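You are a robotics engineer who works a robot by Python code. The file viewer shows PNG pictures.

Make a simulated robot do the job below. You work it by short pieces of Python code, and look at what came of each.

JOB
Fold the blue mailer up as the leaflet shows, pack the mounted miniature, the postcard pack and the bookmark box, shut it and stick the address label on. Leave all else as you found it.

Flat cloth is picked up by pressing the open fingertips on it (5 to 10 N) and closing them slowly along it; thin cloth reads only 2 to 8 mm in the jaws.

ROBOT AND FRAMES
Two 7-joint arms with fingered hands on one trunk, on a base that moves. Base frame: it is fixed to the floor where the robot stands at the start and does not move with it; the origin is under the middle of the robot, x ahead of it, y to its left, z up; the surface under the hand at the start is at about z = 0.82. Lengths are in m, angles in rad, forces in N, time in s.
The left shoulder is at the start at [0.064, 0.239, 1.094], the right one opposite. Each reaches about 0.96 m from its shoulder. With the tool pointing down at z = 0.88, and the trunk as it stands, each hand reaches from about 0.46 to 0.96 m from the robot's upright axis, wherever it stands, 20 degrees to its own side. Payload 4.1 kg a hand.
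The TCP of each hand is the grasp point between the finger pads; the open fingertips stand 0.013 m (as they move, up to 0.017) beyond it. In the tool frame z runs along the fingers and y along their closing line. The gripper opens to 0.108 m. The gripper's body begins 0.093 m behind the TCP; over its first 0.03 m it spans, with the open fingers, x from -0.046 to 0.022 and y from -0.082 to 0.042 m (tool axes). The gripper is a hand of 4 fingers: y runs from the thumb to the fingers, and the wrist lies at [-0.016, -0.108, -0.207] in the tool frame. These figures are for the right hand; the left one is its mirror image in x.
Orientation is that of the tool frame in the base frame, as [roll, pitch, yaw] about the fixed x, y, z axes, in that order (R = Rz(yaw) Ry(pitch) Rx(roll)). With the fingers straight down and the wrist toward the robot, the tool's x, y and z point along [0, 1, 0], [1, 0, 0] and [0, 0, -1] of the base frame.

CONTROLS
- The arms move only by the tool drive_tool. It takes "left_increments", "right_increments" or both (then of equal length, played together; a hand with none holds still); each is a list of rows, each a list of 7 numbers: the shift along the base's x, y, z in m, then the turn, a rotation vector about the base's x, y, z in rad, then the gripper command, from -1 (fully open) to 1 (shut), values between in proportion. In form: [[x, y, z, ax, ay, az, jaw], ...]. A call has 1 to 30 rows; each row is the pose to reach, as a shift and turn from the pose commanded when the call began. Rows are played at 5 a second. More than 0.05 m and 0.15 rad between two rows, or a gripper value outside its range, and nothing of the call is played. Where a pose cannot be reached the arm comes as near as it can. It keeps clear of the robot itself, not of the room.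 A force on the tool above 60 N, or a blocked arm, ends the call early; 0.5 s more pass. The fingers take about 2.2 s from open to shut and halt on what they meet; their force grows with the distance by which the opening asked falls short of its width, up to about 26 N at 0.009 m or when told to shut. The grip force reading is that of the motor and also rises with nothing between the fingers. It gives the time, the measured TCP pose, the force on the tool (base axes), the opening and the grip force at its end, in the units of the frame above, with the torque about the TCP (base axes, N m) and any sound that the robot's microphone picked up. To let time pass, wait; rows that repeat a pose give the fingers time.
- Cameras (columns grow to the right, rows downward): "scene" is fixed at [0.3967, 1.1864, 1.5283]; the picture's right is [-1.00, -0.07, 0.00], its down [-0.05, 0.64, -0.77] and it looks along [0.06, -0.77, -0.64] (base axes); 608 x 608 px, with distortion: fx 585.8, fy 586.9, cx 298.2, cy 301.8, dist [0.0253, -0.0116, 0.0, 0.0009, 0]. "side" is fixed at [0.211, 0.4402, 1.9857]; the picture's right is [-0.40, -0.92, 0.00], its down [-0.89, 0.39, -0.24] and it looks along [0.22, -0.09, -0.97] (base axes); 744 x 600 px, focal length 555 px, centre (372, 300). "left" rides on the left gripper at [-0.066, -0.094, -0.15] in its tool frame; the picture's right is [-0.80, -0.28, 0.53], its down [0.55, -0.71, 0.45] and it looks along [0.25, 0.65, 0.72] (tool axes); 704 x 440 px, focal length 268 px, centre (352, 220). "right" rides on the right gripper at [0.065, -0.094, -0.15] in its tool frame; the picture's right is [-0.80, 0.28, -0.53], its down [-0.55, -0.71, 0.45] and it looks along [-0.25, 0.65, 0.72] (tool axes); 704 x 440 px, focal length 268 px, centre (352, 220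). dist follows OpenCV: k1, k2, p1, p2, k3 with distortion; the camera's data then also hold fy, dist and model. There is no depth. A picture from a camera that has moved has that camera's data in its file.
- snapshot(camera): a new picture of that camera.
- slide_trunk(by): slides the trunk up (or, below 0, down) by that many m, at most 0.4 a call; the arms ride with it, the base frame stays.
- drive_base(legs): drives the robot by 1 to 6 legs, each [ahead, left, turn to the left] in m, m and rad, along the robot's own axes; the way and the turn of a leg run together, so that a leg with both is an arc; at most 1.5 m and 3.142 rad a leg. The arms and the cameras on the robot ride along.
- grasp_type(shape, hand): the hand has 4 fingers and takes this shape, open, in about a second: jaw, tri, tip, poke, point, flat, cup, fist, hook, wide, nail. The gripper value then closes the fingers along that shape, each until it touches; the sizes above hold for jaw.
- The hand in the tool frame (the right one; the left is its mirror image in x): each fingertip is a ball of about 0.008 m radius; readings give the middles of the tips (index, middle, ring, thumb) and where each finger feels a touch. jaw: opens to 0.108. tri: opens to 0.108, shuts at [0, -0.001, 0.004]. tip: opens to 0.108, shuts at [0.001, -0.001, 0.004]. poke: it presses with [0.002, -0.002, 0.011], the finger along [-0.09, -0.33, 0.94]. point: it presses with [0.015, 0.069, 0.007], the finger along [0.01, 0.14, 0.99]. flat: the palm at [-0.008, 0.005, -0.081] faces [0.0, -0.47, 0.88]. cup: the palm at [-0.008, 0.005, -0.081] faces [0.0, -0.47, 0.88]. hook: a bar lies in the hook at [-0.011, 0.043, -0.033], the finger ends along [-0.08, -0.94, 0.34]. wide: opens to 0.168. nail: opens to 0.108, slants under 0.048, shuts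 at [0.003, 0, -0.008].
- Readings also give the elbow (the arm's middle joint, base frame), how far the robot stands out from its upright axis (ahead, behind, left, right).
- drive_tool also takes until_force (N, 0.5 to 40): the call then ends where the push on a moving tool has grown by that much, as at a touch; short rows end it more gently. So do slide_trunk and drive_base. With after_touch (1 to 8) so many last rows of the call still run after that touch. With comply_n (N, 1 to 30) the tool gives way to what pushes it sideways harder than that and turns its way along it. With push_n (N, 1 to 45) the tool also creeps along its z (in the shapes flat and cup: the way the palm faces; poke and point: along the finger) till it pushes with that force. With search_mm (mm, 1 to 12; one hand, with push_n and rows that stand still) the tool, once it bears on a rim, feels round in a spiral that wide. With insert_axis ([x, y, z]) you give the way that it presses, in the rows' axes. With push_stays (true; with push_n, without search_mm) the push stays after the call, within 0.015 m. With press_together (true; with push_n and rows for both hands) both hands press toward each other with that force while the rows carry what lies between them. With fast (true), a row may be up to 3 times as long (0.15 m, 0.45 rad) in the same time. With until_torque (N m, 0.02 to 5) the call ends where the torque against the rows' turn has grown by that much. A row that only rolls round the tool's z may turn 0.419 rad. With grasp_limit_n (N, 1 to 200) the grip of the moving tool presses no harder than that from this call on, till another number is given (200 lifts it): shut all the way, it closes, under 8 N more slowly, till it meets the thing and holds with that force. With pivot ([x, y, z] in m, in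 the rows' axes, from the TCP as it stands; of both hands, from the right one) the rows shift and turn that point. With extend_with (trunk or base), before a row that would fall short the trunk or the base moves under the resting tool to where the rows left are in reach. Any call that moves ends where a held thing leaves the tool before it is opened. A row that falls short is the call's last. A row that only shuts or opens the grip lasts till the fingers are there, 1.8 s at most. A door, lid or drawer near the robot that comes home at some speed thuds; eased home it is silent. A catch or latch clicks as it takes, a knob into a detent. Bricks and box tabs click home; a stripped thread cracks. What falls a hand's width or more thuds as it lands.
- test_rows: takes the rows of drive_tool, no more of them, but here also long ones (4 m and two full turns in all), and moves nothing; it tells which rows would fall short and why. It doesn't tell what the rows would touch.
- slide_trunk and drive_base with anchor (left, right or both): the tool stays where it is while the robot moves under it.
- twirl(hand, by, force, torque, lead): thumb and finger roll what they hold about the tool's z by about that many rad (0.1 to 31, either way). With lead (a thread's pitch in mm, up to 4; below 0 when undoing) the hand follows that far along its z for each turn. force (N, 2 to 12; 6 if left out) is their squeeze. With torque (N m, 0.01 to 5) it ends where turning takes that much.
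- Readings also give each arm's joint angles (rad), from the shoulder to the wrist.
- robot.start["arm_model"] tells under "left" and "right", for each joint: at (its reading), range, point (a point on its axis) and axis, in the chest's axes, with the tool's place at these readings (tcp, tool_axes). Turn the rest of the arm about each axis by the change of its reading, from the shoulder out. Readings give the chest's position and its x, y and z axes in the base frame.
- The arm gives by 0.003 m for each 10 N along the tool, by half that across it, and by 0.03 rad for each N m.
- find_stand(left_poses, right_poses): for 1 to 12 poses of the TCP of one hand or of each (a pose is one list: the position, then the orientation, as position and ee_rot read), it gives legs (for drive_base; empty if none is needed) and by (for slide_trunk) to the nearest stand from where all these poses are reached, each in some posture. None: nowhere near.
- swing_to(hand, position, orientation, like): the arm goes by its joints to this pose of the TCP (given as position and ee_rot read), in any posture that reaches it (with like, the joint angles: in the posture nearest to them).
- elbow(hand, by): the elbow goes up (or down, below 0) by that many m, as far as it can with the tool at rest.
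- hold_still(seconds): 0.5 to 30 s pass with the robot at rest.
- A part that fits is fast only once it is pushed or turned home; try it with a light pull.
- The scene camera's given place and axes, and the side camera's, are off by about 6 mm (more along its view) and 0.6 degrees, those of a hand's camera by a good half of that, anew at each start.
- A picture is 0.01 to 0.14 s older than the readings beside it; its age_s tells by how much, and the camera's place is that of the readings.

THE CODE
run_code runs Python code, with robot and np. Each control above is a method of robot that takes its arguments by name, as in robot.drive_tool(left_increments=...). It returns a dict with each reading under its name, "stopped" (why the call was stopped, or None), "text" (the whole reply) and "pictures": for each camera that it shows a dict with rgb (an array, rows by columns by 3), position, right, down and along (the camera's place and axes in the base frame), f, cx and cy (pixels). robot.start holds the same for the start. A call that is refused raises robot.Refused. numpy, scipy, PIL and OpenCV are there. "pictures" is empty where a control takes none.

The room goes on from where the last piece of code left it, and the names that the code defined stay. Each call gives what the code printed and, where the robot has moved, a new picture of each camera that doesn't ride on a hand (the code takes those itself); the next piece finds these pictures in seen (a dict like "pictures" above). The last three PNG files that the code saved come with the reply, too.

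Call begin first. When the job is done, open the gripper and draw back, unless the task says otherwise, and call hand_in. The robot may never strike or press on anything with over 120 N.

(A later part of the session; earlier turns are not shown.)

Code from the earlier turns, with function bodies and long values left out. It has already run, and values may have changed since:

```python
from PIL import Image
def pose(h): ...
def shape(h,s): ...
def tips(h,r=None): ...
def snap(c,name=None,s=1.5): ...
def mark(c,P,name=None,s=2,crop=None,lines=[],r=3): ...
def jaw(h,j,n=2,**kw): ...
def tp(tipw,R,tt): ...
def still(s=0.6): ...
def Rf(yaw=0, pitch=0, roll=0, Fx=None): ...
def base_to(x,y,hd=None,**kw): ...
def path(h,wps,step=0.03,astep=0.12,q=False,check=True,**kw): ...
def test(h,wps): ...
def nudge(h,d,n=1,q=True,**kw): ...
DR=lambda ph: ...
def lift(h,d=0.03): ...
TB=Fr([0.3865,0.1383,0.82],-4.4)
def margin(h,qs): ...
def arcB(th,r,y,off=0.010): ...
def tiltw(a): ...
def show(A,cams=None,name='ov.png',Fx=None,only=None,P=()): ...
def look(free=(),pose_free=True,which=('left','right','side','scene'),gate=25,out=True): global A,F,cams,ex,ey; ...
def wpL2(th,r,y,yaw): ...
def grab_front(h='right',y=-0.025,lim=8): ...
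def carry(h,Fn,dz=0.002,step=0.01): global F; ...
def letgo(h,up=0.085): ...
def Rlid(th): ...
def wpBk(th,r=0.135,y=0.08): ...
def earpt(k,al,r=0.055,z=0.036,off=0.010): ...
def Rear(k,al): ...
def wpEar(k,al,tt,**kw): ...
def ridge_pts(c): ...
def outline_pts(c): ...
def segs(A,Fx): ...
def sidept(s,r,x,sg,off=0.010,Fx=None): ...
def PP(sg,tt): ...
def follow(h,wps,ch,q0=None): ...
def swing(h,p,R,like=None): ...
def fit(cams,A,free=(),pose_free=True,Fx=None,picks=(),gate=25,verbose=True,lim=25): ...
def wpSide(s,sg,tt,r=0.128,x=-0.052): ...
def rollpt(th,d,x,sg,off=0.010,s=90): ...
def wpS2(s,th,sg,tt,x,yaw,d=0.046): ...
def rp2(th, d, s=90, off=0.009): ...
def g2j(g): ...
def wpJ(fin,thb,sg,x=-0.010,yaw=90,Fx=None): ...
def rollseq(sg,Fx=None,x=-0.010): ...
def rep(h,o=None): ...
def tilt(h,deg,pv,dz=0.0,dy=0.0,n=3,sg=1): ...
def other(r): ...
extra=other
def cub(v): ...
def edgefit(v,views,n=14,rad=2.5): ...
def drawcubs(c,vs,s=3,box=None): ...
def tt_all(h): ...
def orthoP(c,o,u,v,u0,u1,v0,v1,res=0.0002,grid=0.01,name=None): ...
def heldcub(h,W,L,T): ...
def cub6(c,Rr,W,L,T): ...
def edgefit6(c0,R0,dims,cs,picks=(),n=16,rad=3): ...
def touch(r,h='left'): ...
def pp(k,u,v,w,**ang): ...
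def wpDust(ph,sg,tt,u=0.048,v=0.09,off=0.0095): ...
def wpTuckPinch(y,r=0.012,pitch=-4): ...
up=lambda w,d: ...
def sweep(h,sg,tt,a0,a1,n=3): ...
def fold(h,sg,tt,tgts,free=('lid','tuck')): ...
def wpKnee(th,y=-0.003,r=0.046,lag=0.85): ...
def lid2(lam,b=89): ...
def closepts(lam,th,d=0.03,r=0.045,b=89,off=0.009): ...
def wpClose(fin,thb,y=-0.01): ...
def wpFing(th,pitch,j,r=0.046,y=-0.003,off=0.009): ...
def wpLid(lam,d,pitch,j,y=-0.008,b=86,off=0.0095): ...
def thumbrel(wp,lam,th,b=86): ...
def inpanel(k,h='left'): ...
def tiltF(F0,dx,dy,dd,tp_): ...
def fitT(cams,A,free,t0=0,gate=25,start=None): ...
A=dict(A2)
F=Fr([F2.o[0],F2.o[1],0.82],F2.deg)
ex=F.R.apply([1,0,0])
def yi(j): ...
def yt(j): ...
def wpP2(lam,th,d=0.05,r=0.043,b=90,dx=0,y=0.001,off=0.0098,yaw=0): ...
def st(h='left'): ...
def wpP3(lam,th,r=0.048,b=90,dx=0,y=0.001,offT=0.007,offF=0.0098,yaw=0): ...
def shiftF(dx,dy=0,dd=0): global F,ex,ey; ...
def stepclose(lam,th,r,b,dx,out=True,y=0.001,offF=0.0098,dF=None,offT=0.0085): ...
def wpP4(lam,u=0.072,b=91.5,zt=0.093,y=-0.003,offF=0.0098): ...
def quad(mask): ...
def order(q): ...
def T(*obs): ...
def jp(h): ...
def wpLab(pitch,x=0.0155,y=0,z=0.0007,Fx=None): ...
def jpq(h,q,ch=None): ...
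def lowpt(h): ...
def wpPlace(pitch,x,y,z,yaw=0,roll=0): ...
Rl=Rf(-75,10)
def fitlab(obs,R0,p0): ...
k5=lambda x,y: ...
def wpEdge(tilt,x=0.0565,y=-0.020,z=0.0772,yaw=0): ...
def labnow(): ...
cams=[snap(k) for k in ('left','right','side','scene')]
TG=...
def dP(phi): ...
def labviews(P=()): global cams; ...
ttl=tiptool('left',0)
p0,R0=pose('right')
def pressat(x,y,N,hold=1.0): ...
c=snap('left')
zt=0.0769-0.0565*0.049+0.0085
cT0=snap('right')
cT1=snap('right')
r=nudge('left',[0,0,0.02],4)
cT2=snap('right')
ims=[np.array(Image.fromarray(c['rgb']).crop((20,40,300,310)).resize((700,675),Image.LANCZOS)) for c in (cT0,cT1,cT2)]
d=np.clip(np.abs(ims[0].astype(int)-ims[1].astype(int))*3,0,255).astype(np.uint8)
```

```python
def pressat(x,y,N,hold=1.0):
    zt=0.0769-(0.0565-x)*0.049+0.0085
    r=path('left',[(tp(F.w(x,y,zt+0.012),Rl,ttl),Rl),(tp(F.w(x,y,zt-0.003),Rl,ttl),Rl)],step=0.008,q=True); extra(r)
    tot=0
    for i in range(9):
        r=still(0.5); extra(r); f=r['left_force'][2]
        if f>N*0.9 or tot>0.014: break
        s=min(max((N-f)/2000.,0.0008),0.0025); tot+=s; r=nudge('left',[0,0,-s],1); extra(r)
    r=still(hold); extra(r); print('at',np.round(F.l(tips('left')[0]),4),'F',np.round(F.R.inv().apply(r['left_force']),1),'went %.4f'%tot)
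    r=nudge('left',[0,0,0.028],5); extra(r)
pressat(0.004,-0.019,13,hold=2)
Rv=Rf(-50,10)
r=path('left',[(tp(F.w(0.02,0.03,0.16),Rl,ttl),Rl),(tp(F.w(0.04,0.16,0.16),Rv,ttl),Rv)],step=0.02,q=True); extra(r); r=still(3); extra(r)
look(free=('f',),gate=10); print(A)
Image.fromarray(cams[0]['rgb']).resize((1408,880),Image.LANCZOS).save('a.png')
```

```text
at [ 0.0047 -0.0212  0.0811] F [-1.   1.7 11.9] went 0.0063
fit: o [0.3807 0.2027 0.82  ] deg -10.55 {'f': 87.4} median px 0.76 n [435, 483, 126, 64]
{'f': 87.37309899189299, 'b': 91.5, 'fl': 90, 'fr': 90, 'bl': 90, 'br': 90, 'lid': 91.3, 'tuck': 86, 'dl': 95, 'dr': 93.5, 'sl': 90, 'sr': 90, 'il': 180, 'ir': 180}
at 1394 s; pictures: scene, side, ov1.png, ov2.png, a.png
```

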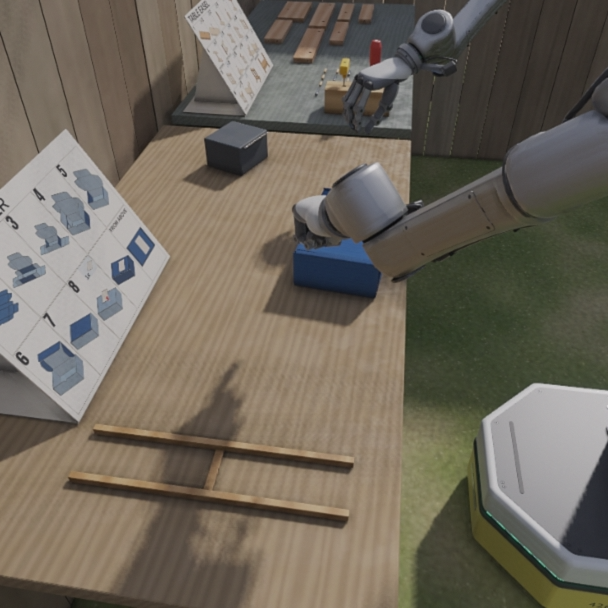

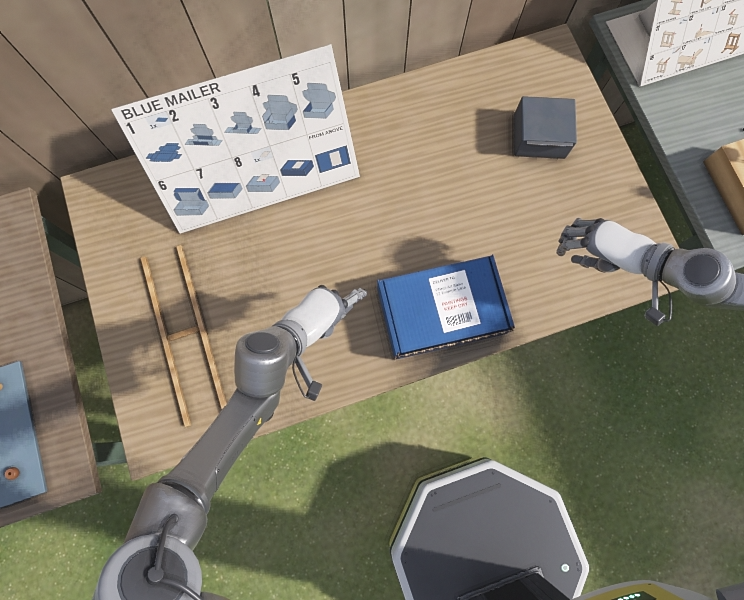

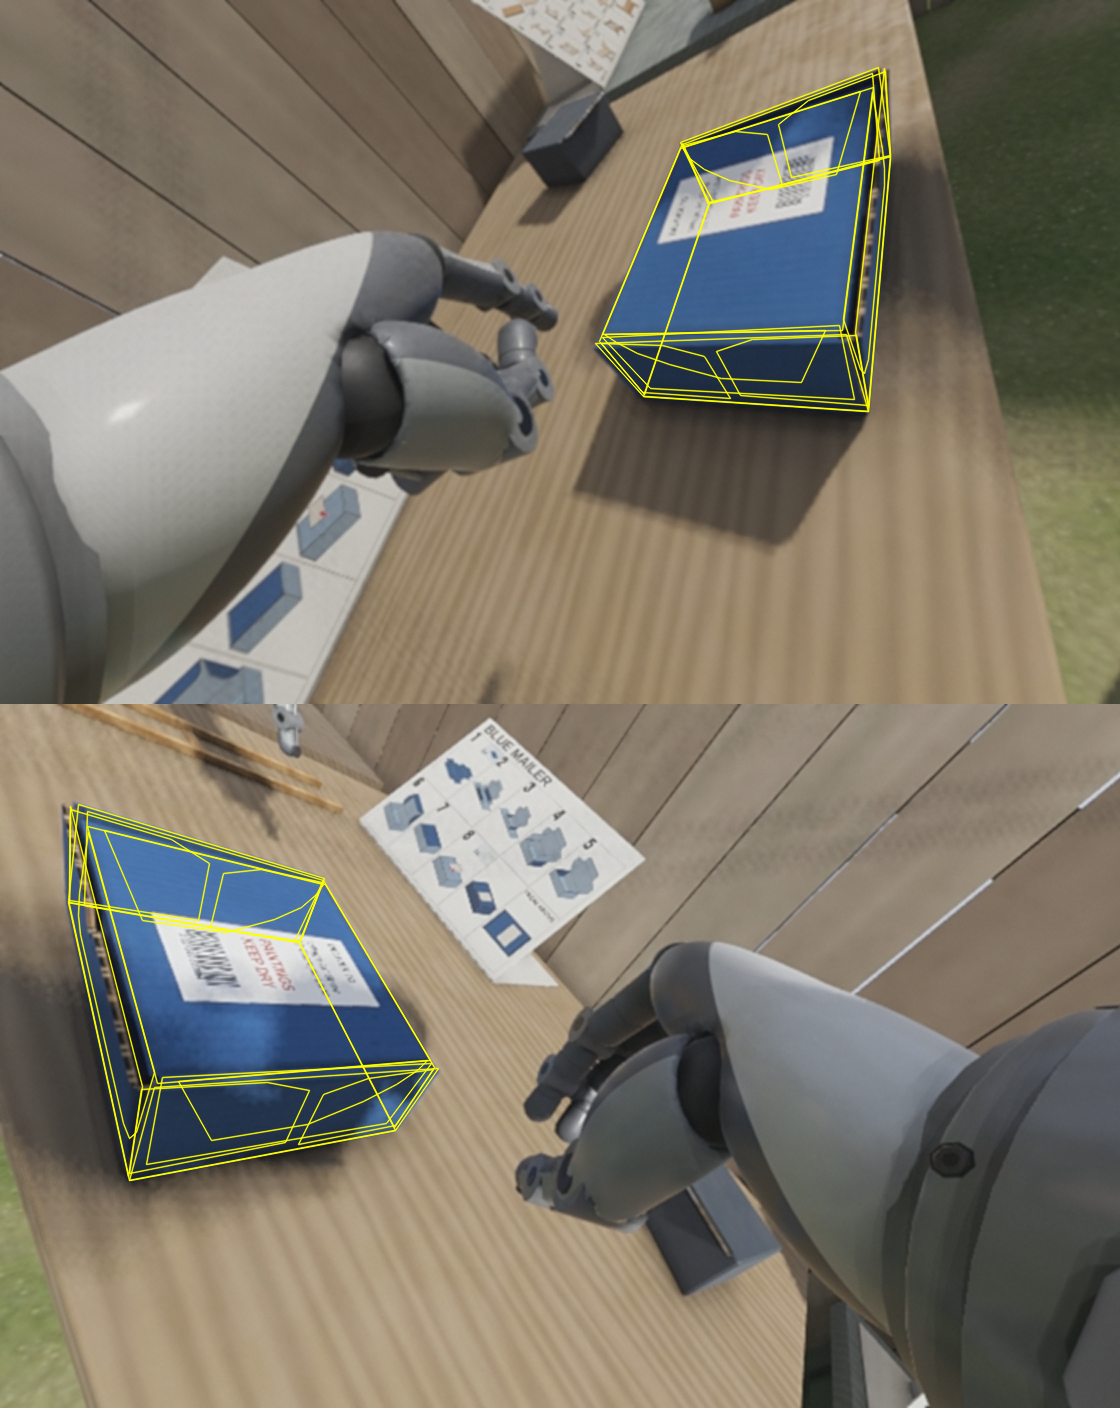

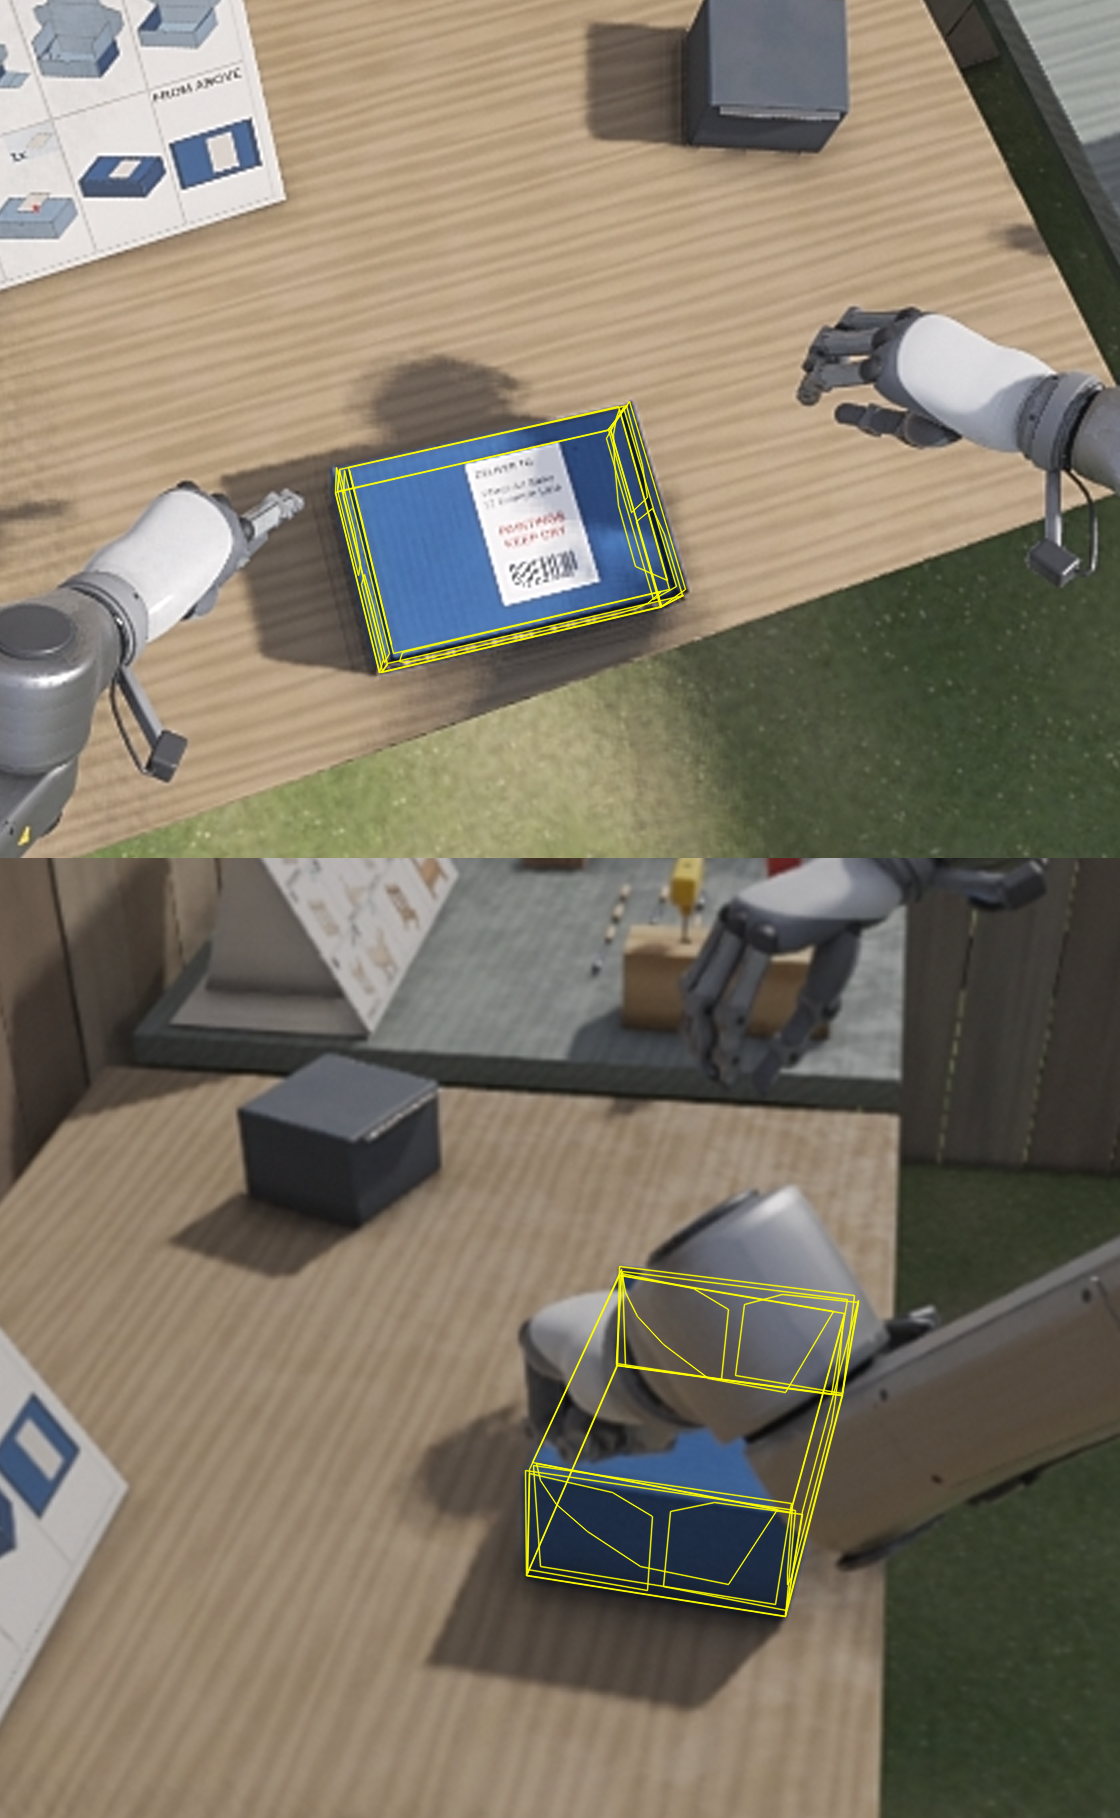

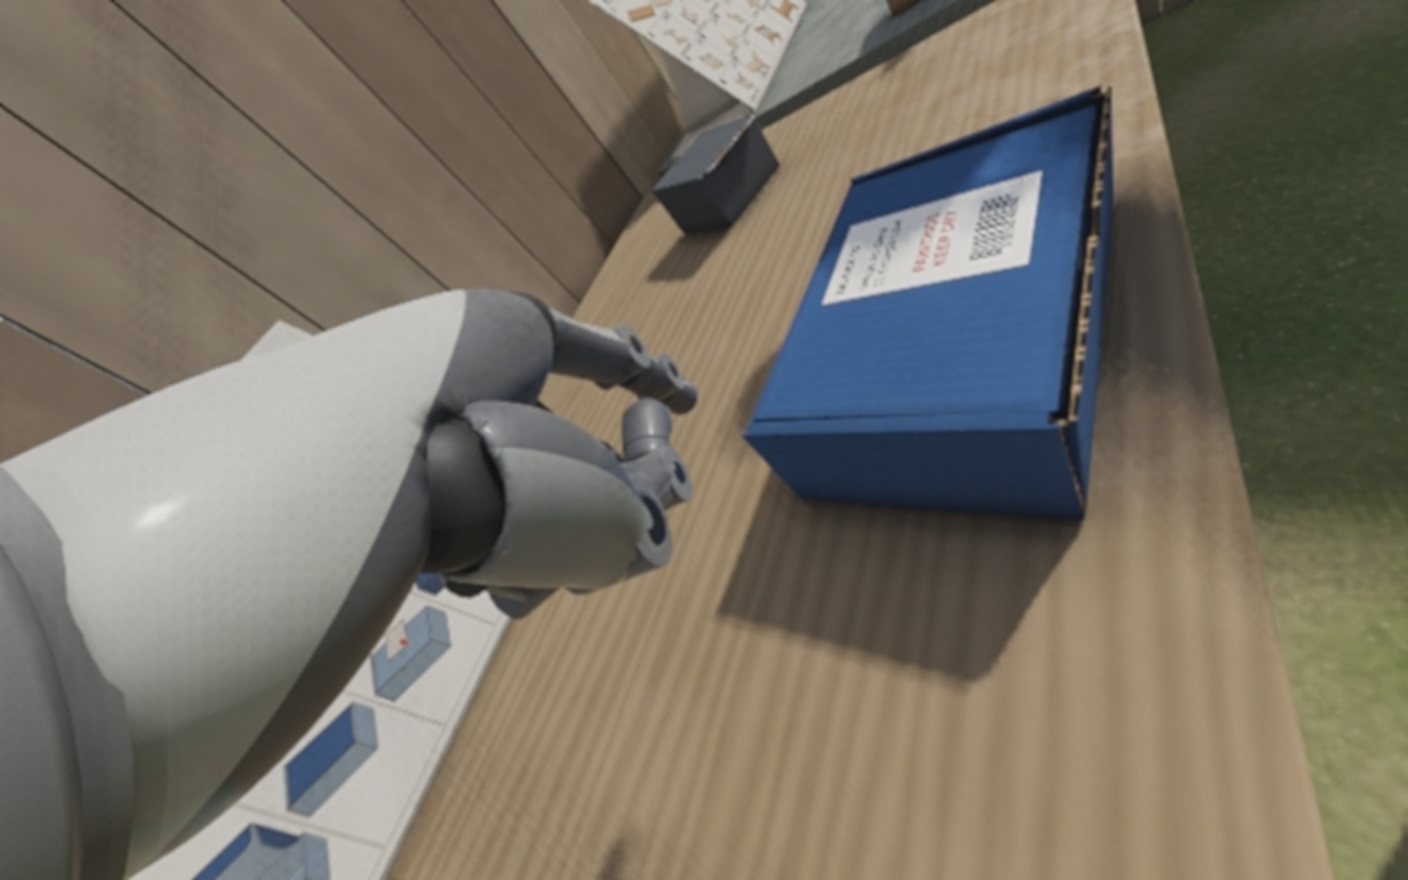

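```python
r=jaw('right',-1.0,2,grasp_limit_n=200)
wl=[(TB.w(0.02,0.34,0.28),Rf(-15,10,Fx=TB))]; wr=[(TB.w(0.0,-0.22,0.28),Rf(15,10,Fx=TB))]
if test('left',wl): extra(path('left',wl,step=0.03,q=True))
shape('left','jaw')
if test('right',wr): extra(path('right',wr,step=0.03,q=True))
r=base_to(-0.42,0.27); extra(r)
r=still(15); extra(r); print(np.round(r['left_force'],1),np.round(r['right_force'],1),r['left_finger_gap'],r['right_finger_gap'])
cs=snap('side'); cc=snap('scene'); P0=robot.start['pictures']
Image.fromarray(np.vstack([np.hstack([P0['side']['rgb'],cs['rgb']]),np.pad(np.hstack([P0['scene']['rgb'],cc['rgb']]),((0,0),(0,2*744-2*608),(0,0)))])).save('a.png')
Image.fromarray(mark(cs,[],lines=[np.array([F.w(x,y,0.0769-(0.0565-x)*0.049) for x,y in ((-0.058,0.0185),(-0.058,-0.0585),(0.056,-0.0585),(0.056,0.0185),(-0.058,0.0185))])],s=7,crop=(365,240,525,370))).save('b.png')
Image.fromarray(cc['rgb']).crop((280,175,420,305)).resize((980,910),Image.LANCZOS).save('c.png')
```

```text
every row is in reach
left jaw tips [[-0.0085, 0.0606, 0.0046], [0.0095, 0.0517, 0.0054], [0.0267, 0.0551, 0.0018], [0.0066, -0.0559, 0.0039]] gap 0.1017
every row is in reach
base [-0.4287, 0.2682, -0.081] None
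[ 0.7  0.7 -1.1] [-0.5  0.  -0.3] 0.1052 0.105
at 1417 s; pictures: scene, side, a.png, b.png, c.png
```

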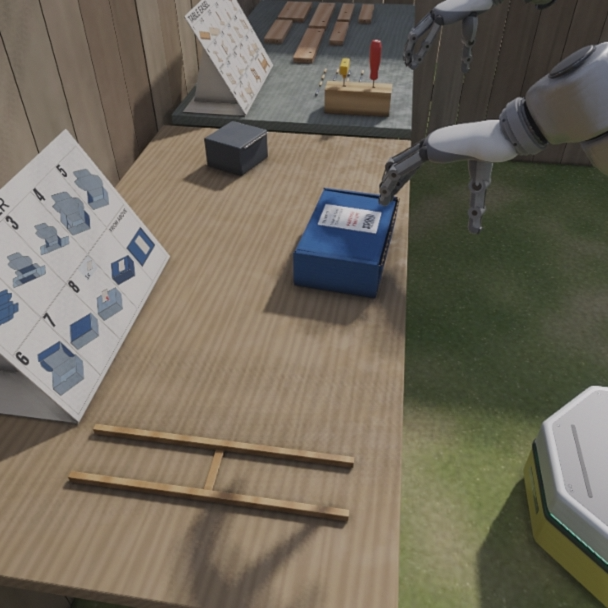

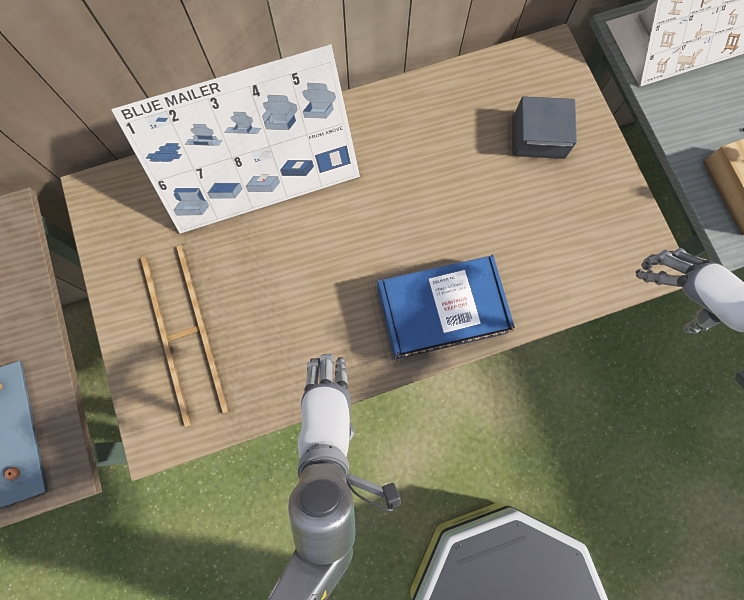

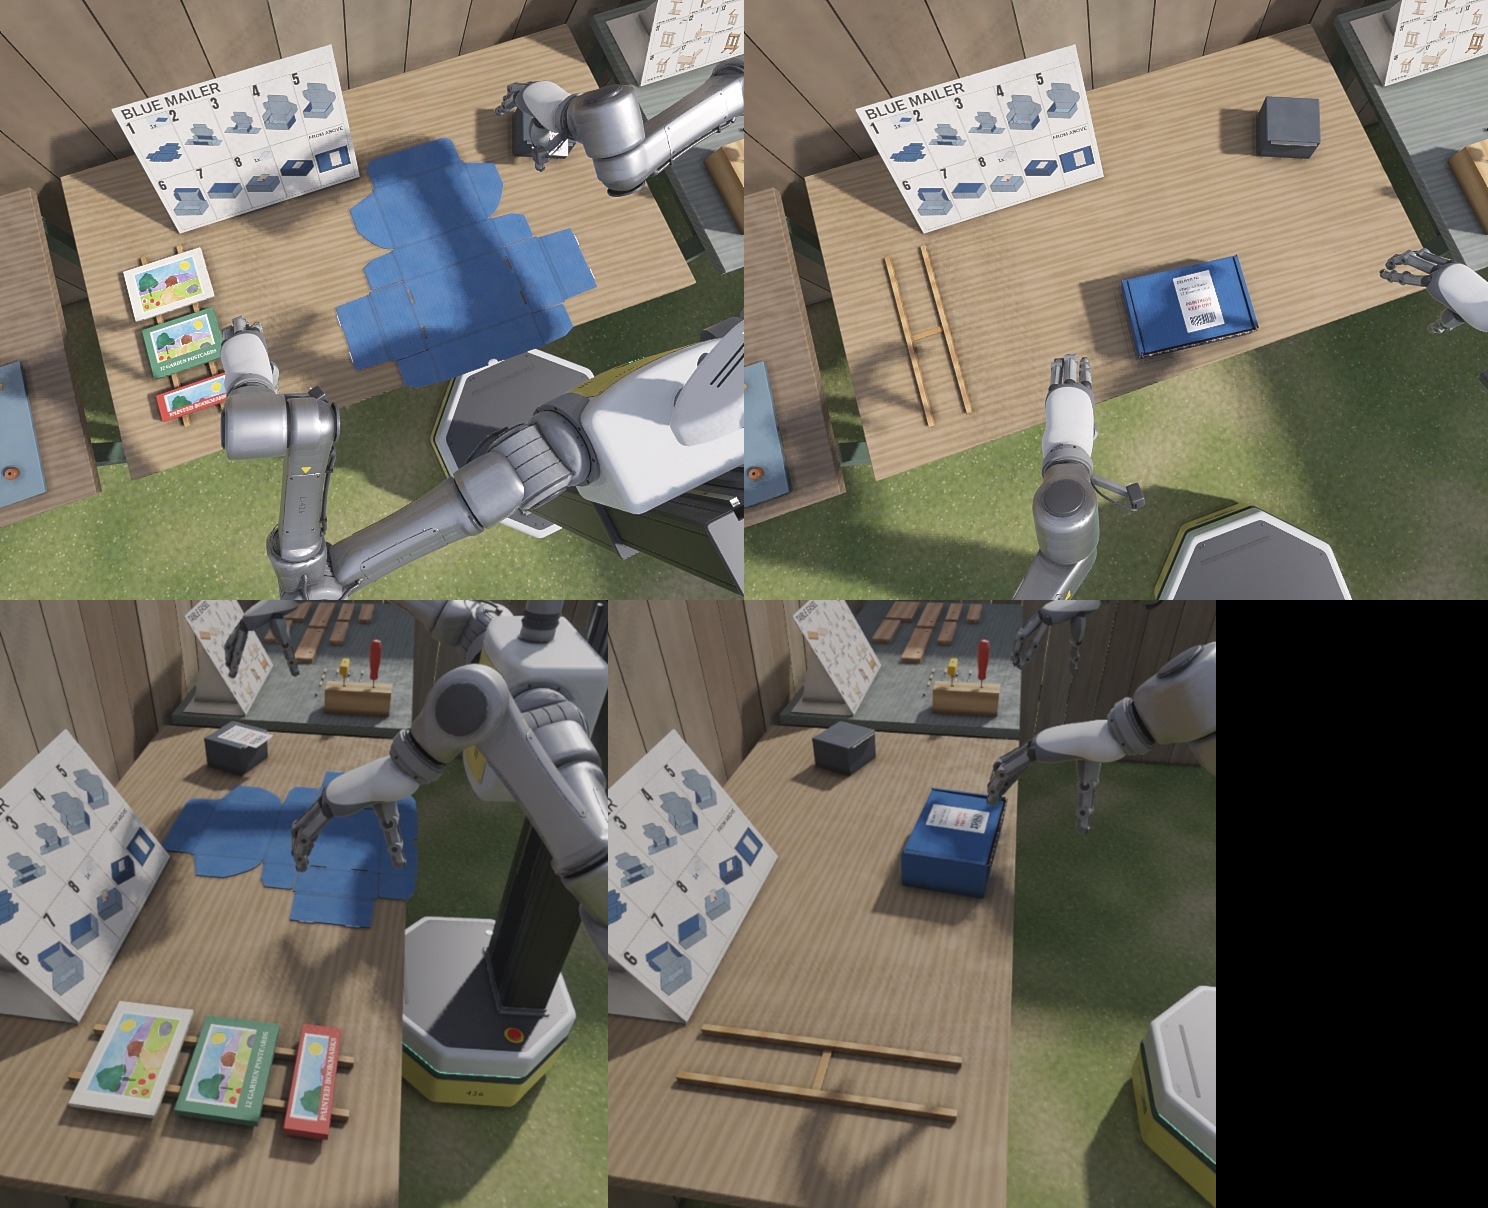

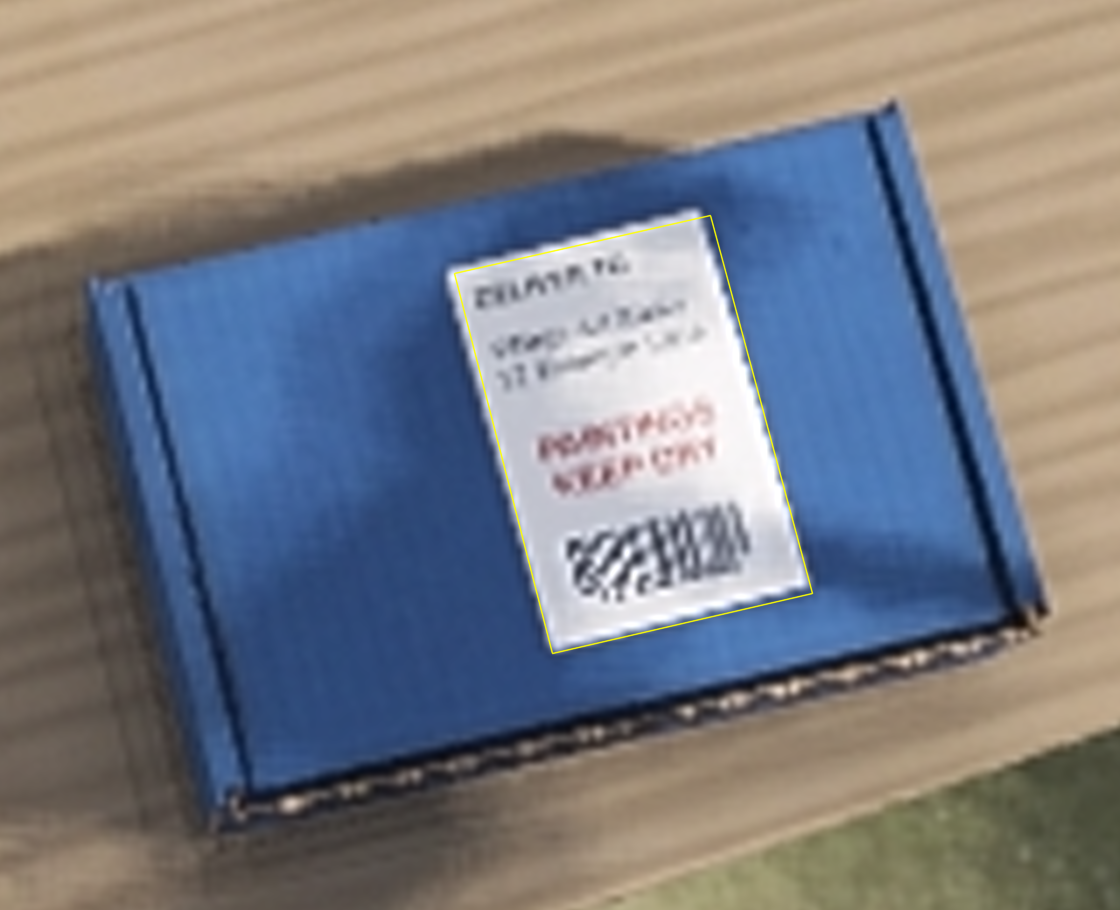

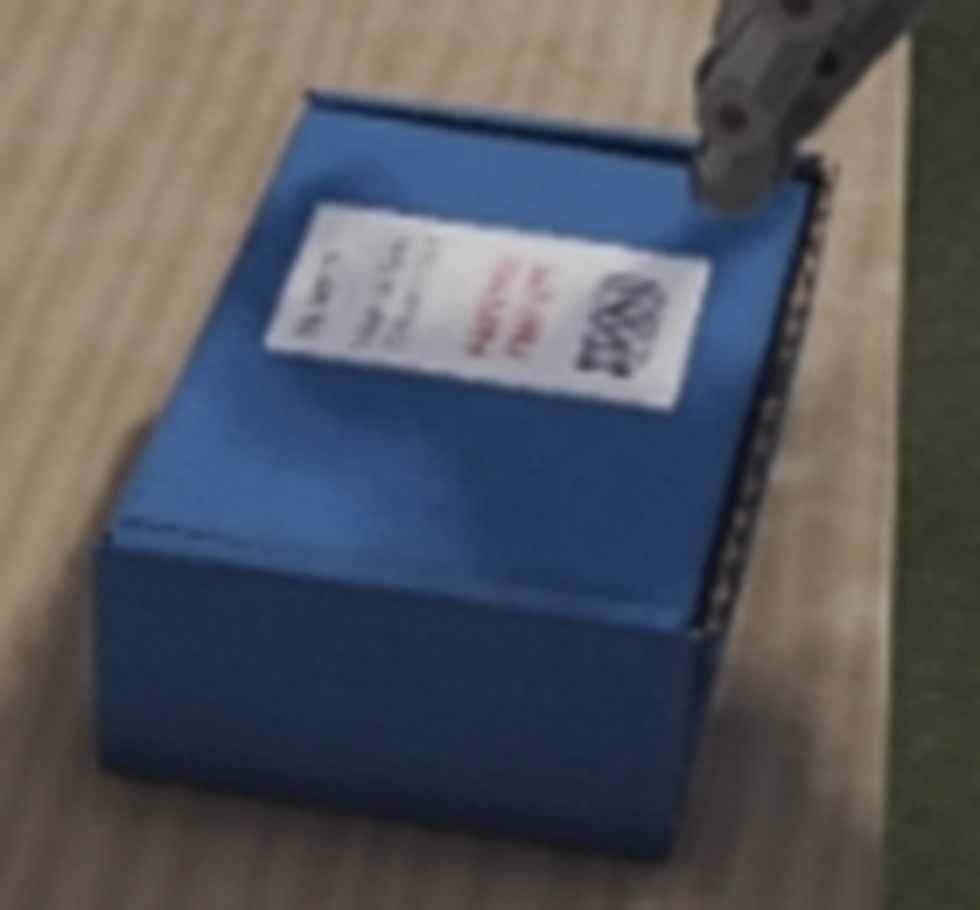

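Request:
hand_in()

```text
Handed in.
```

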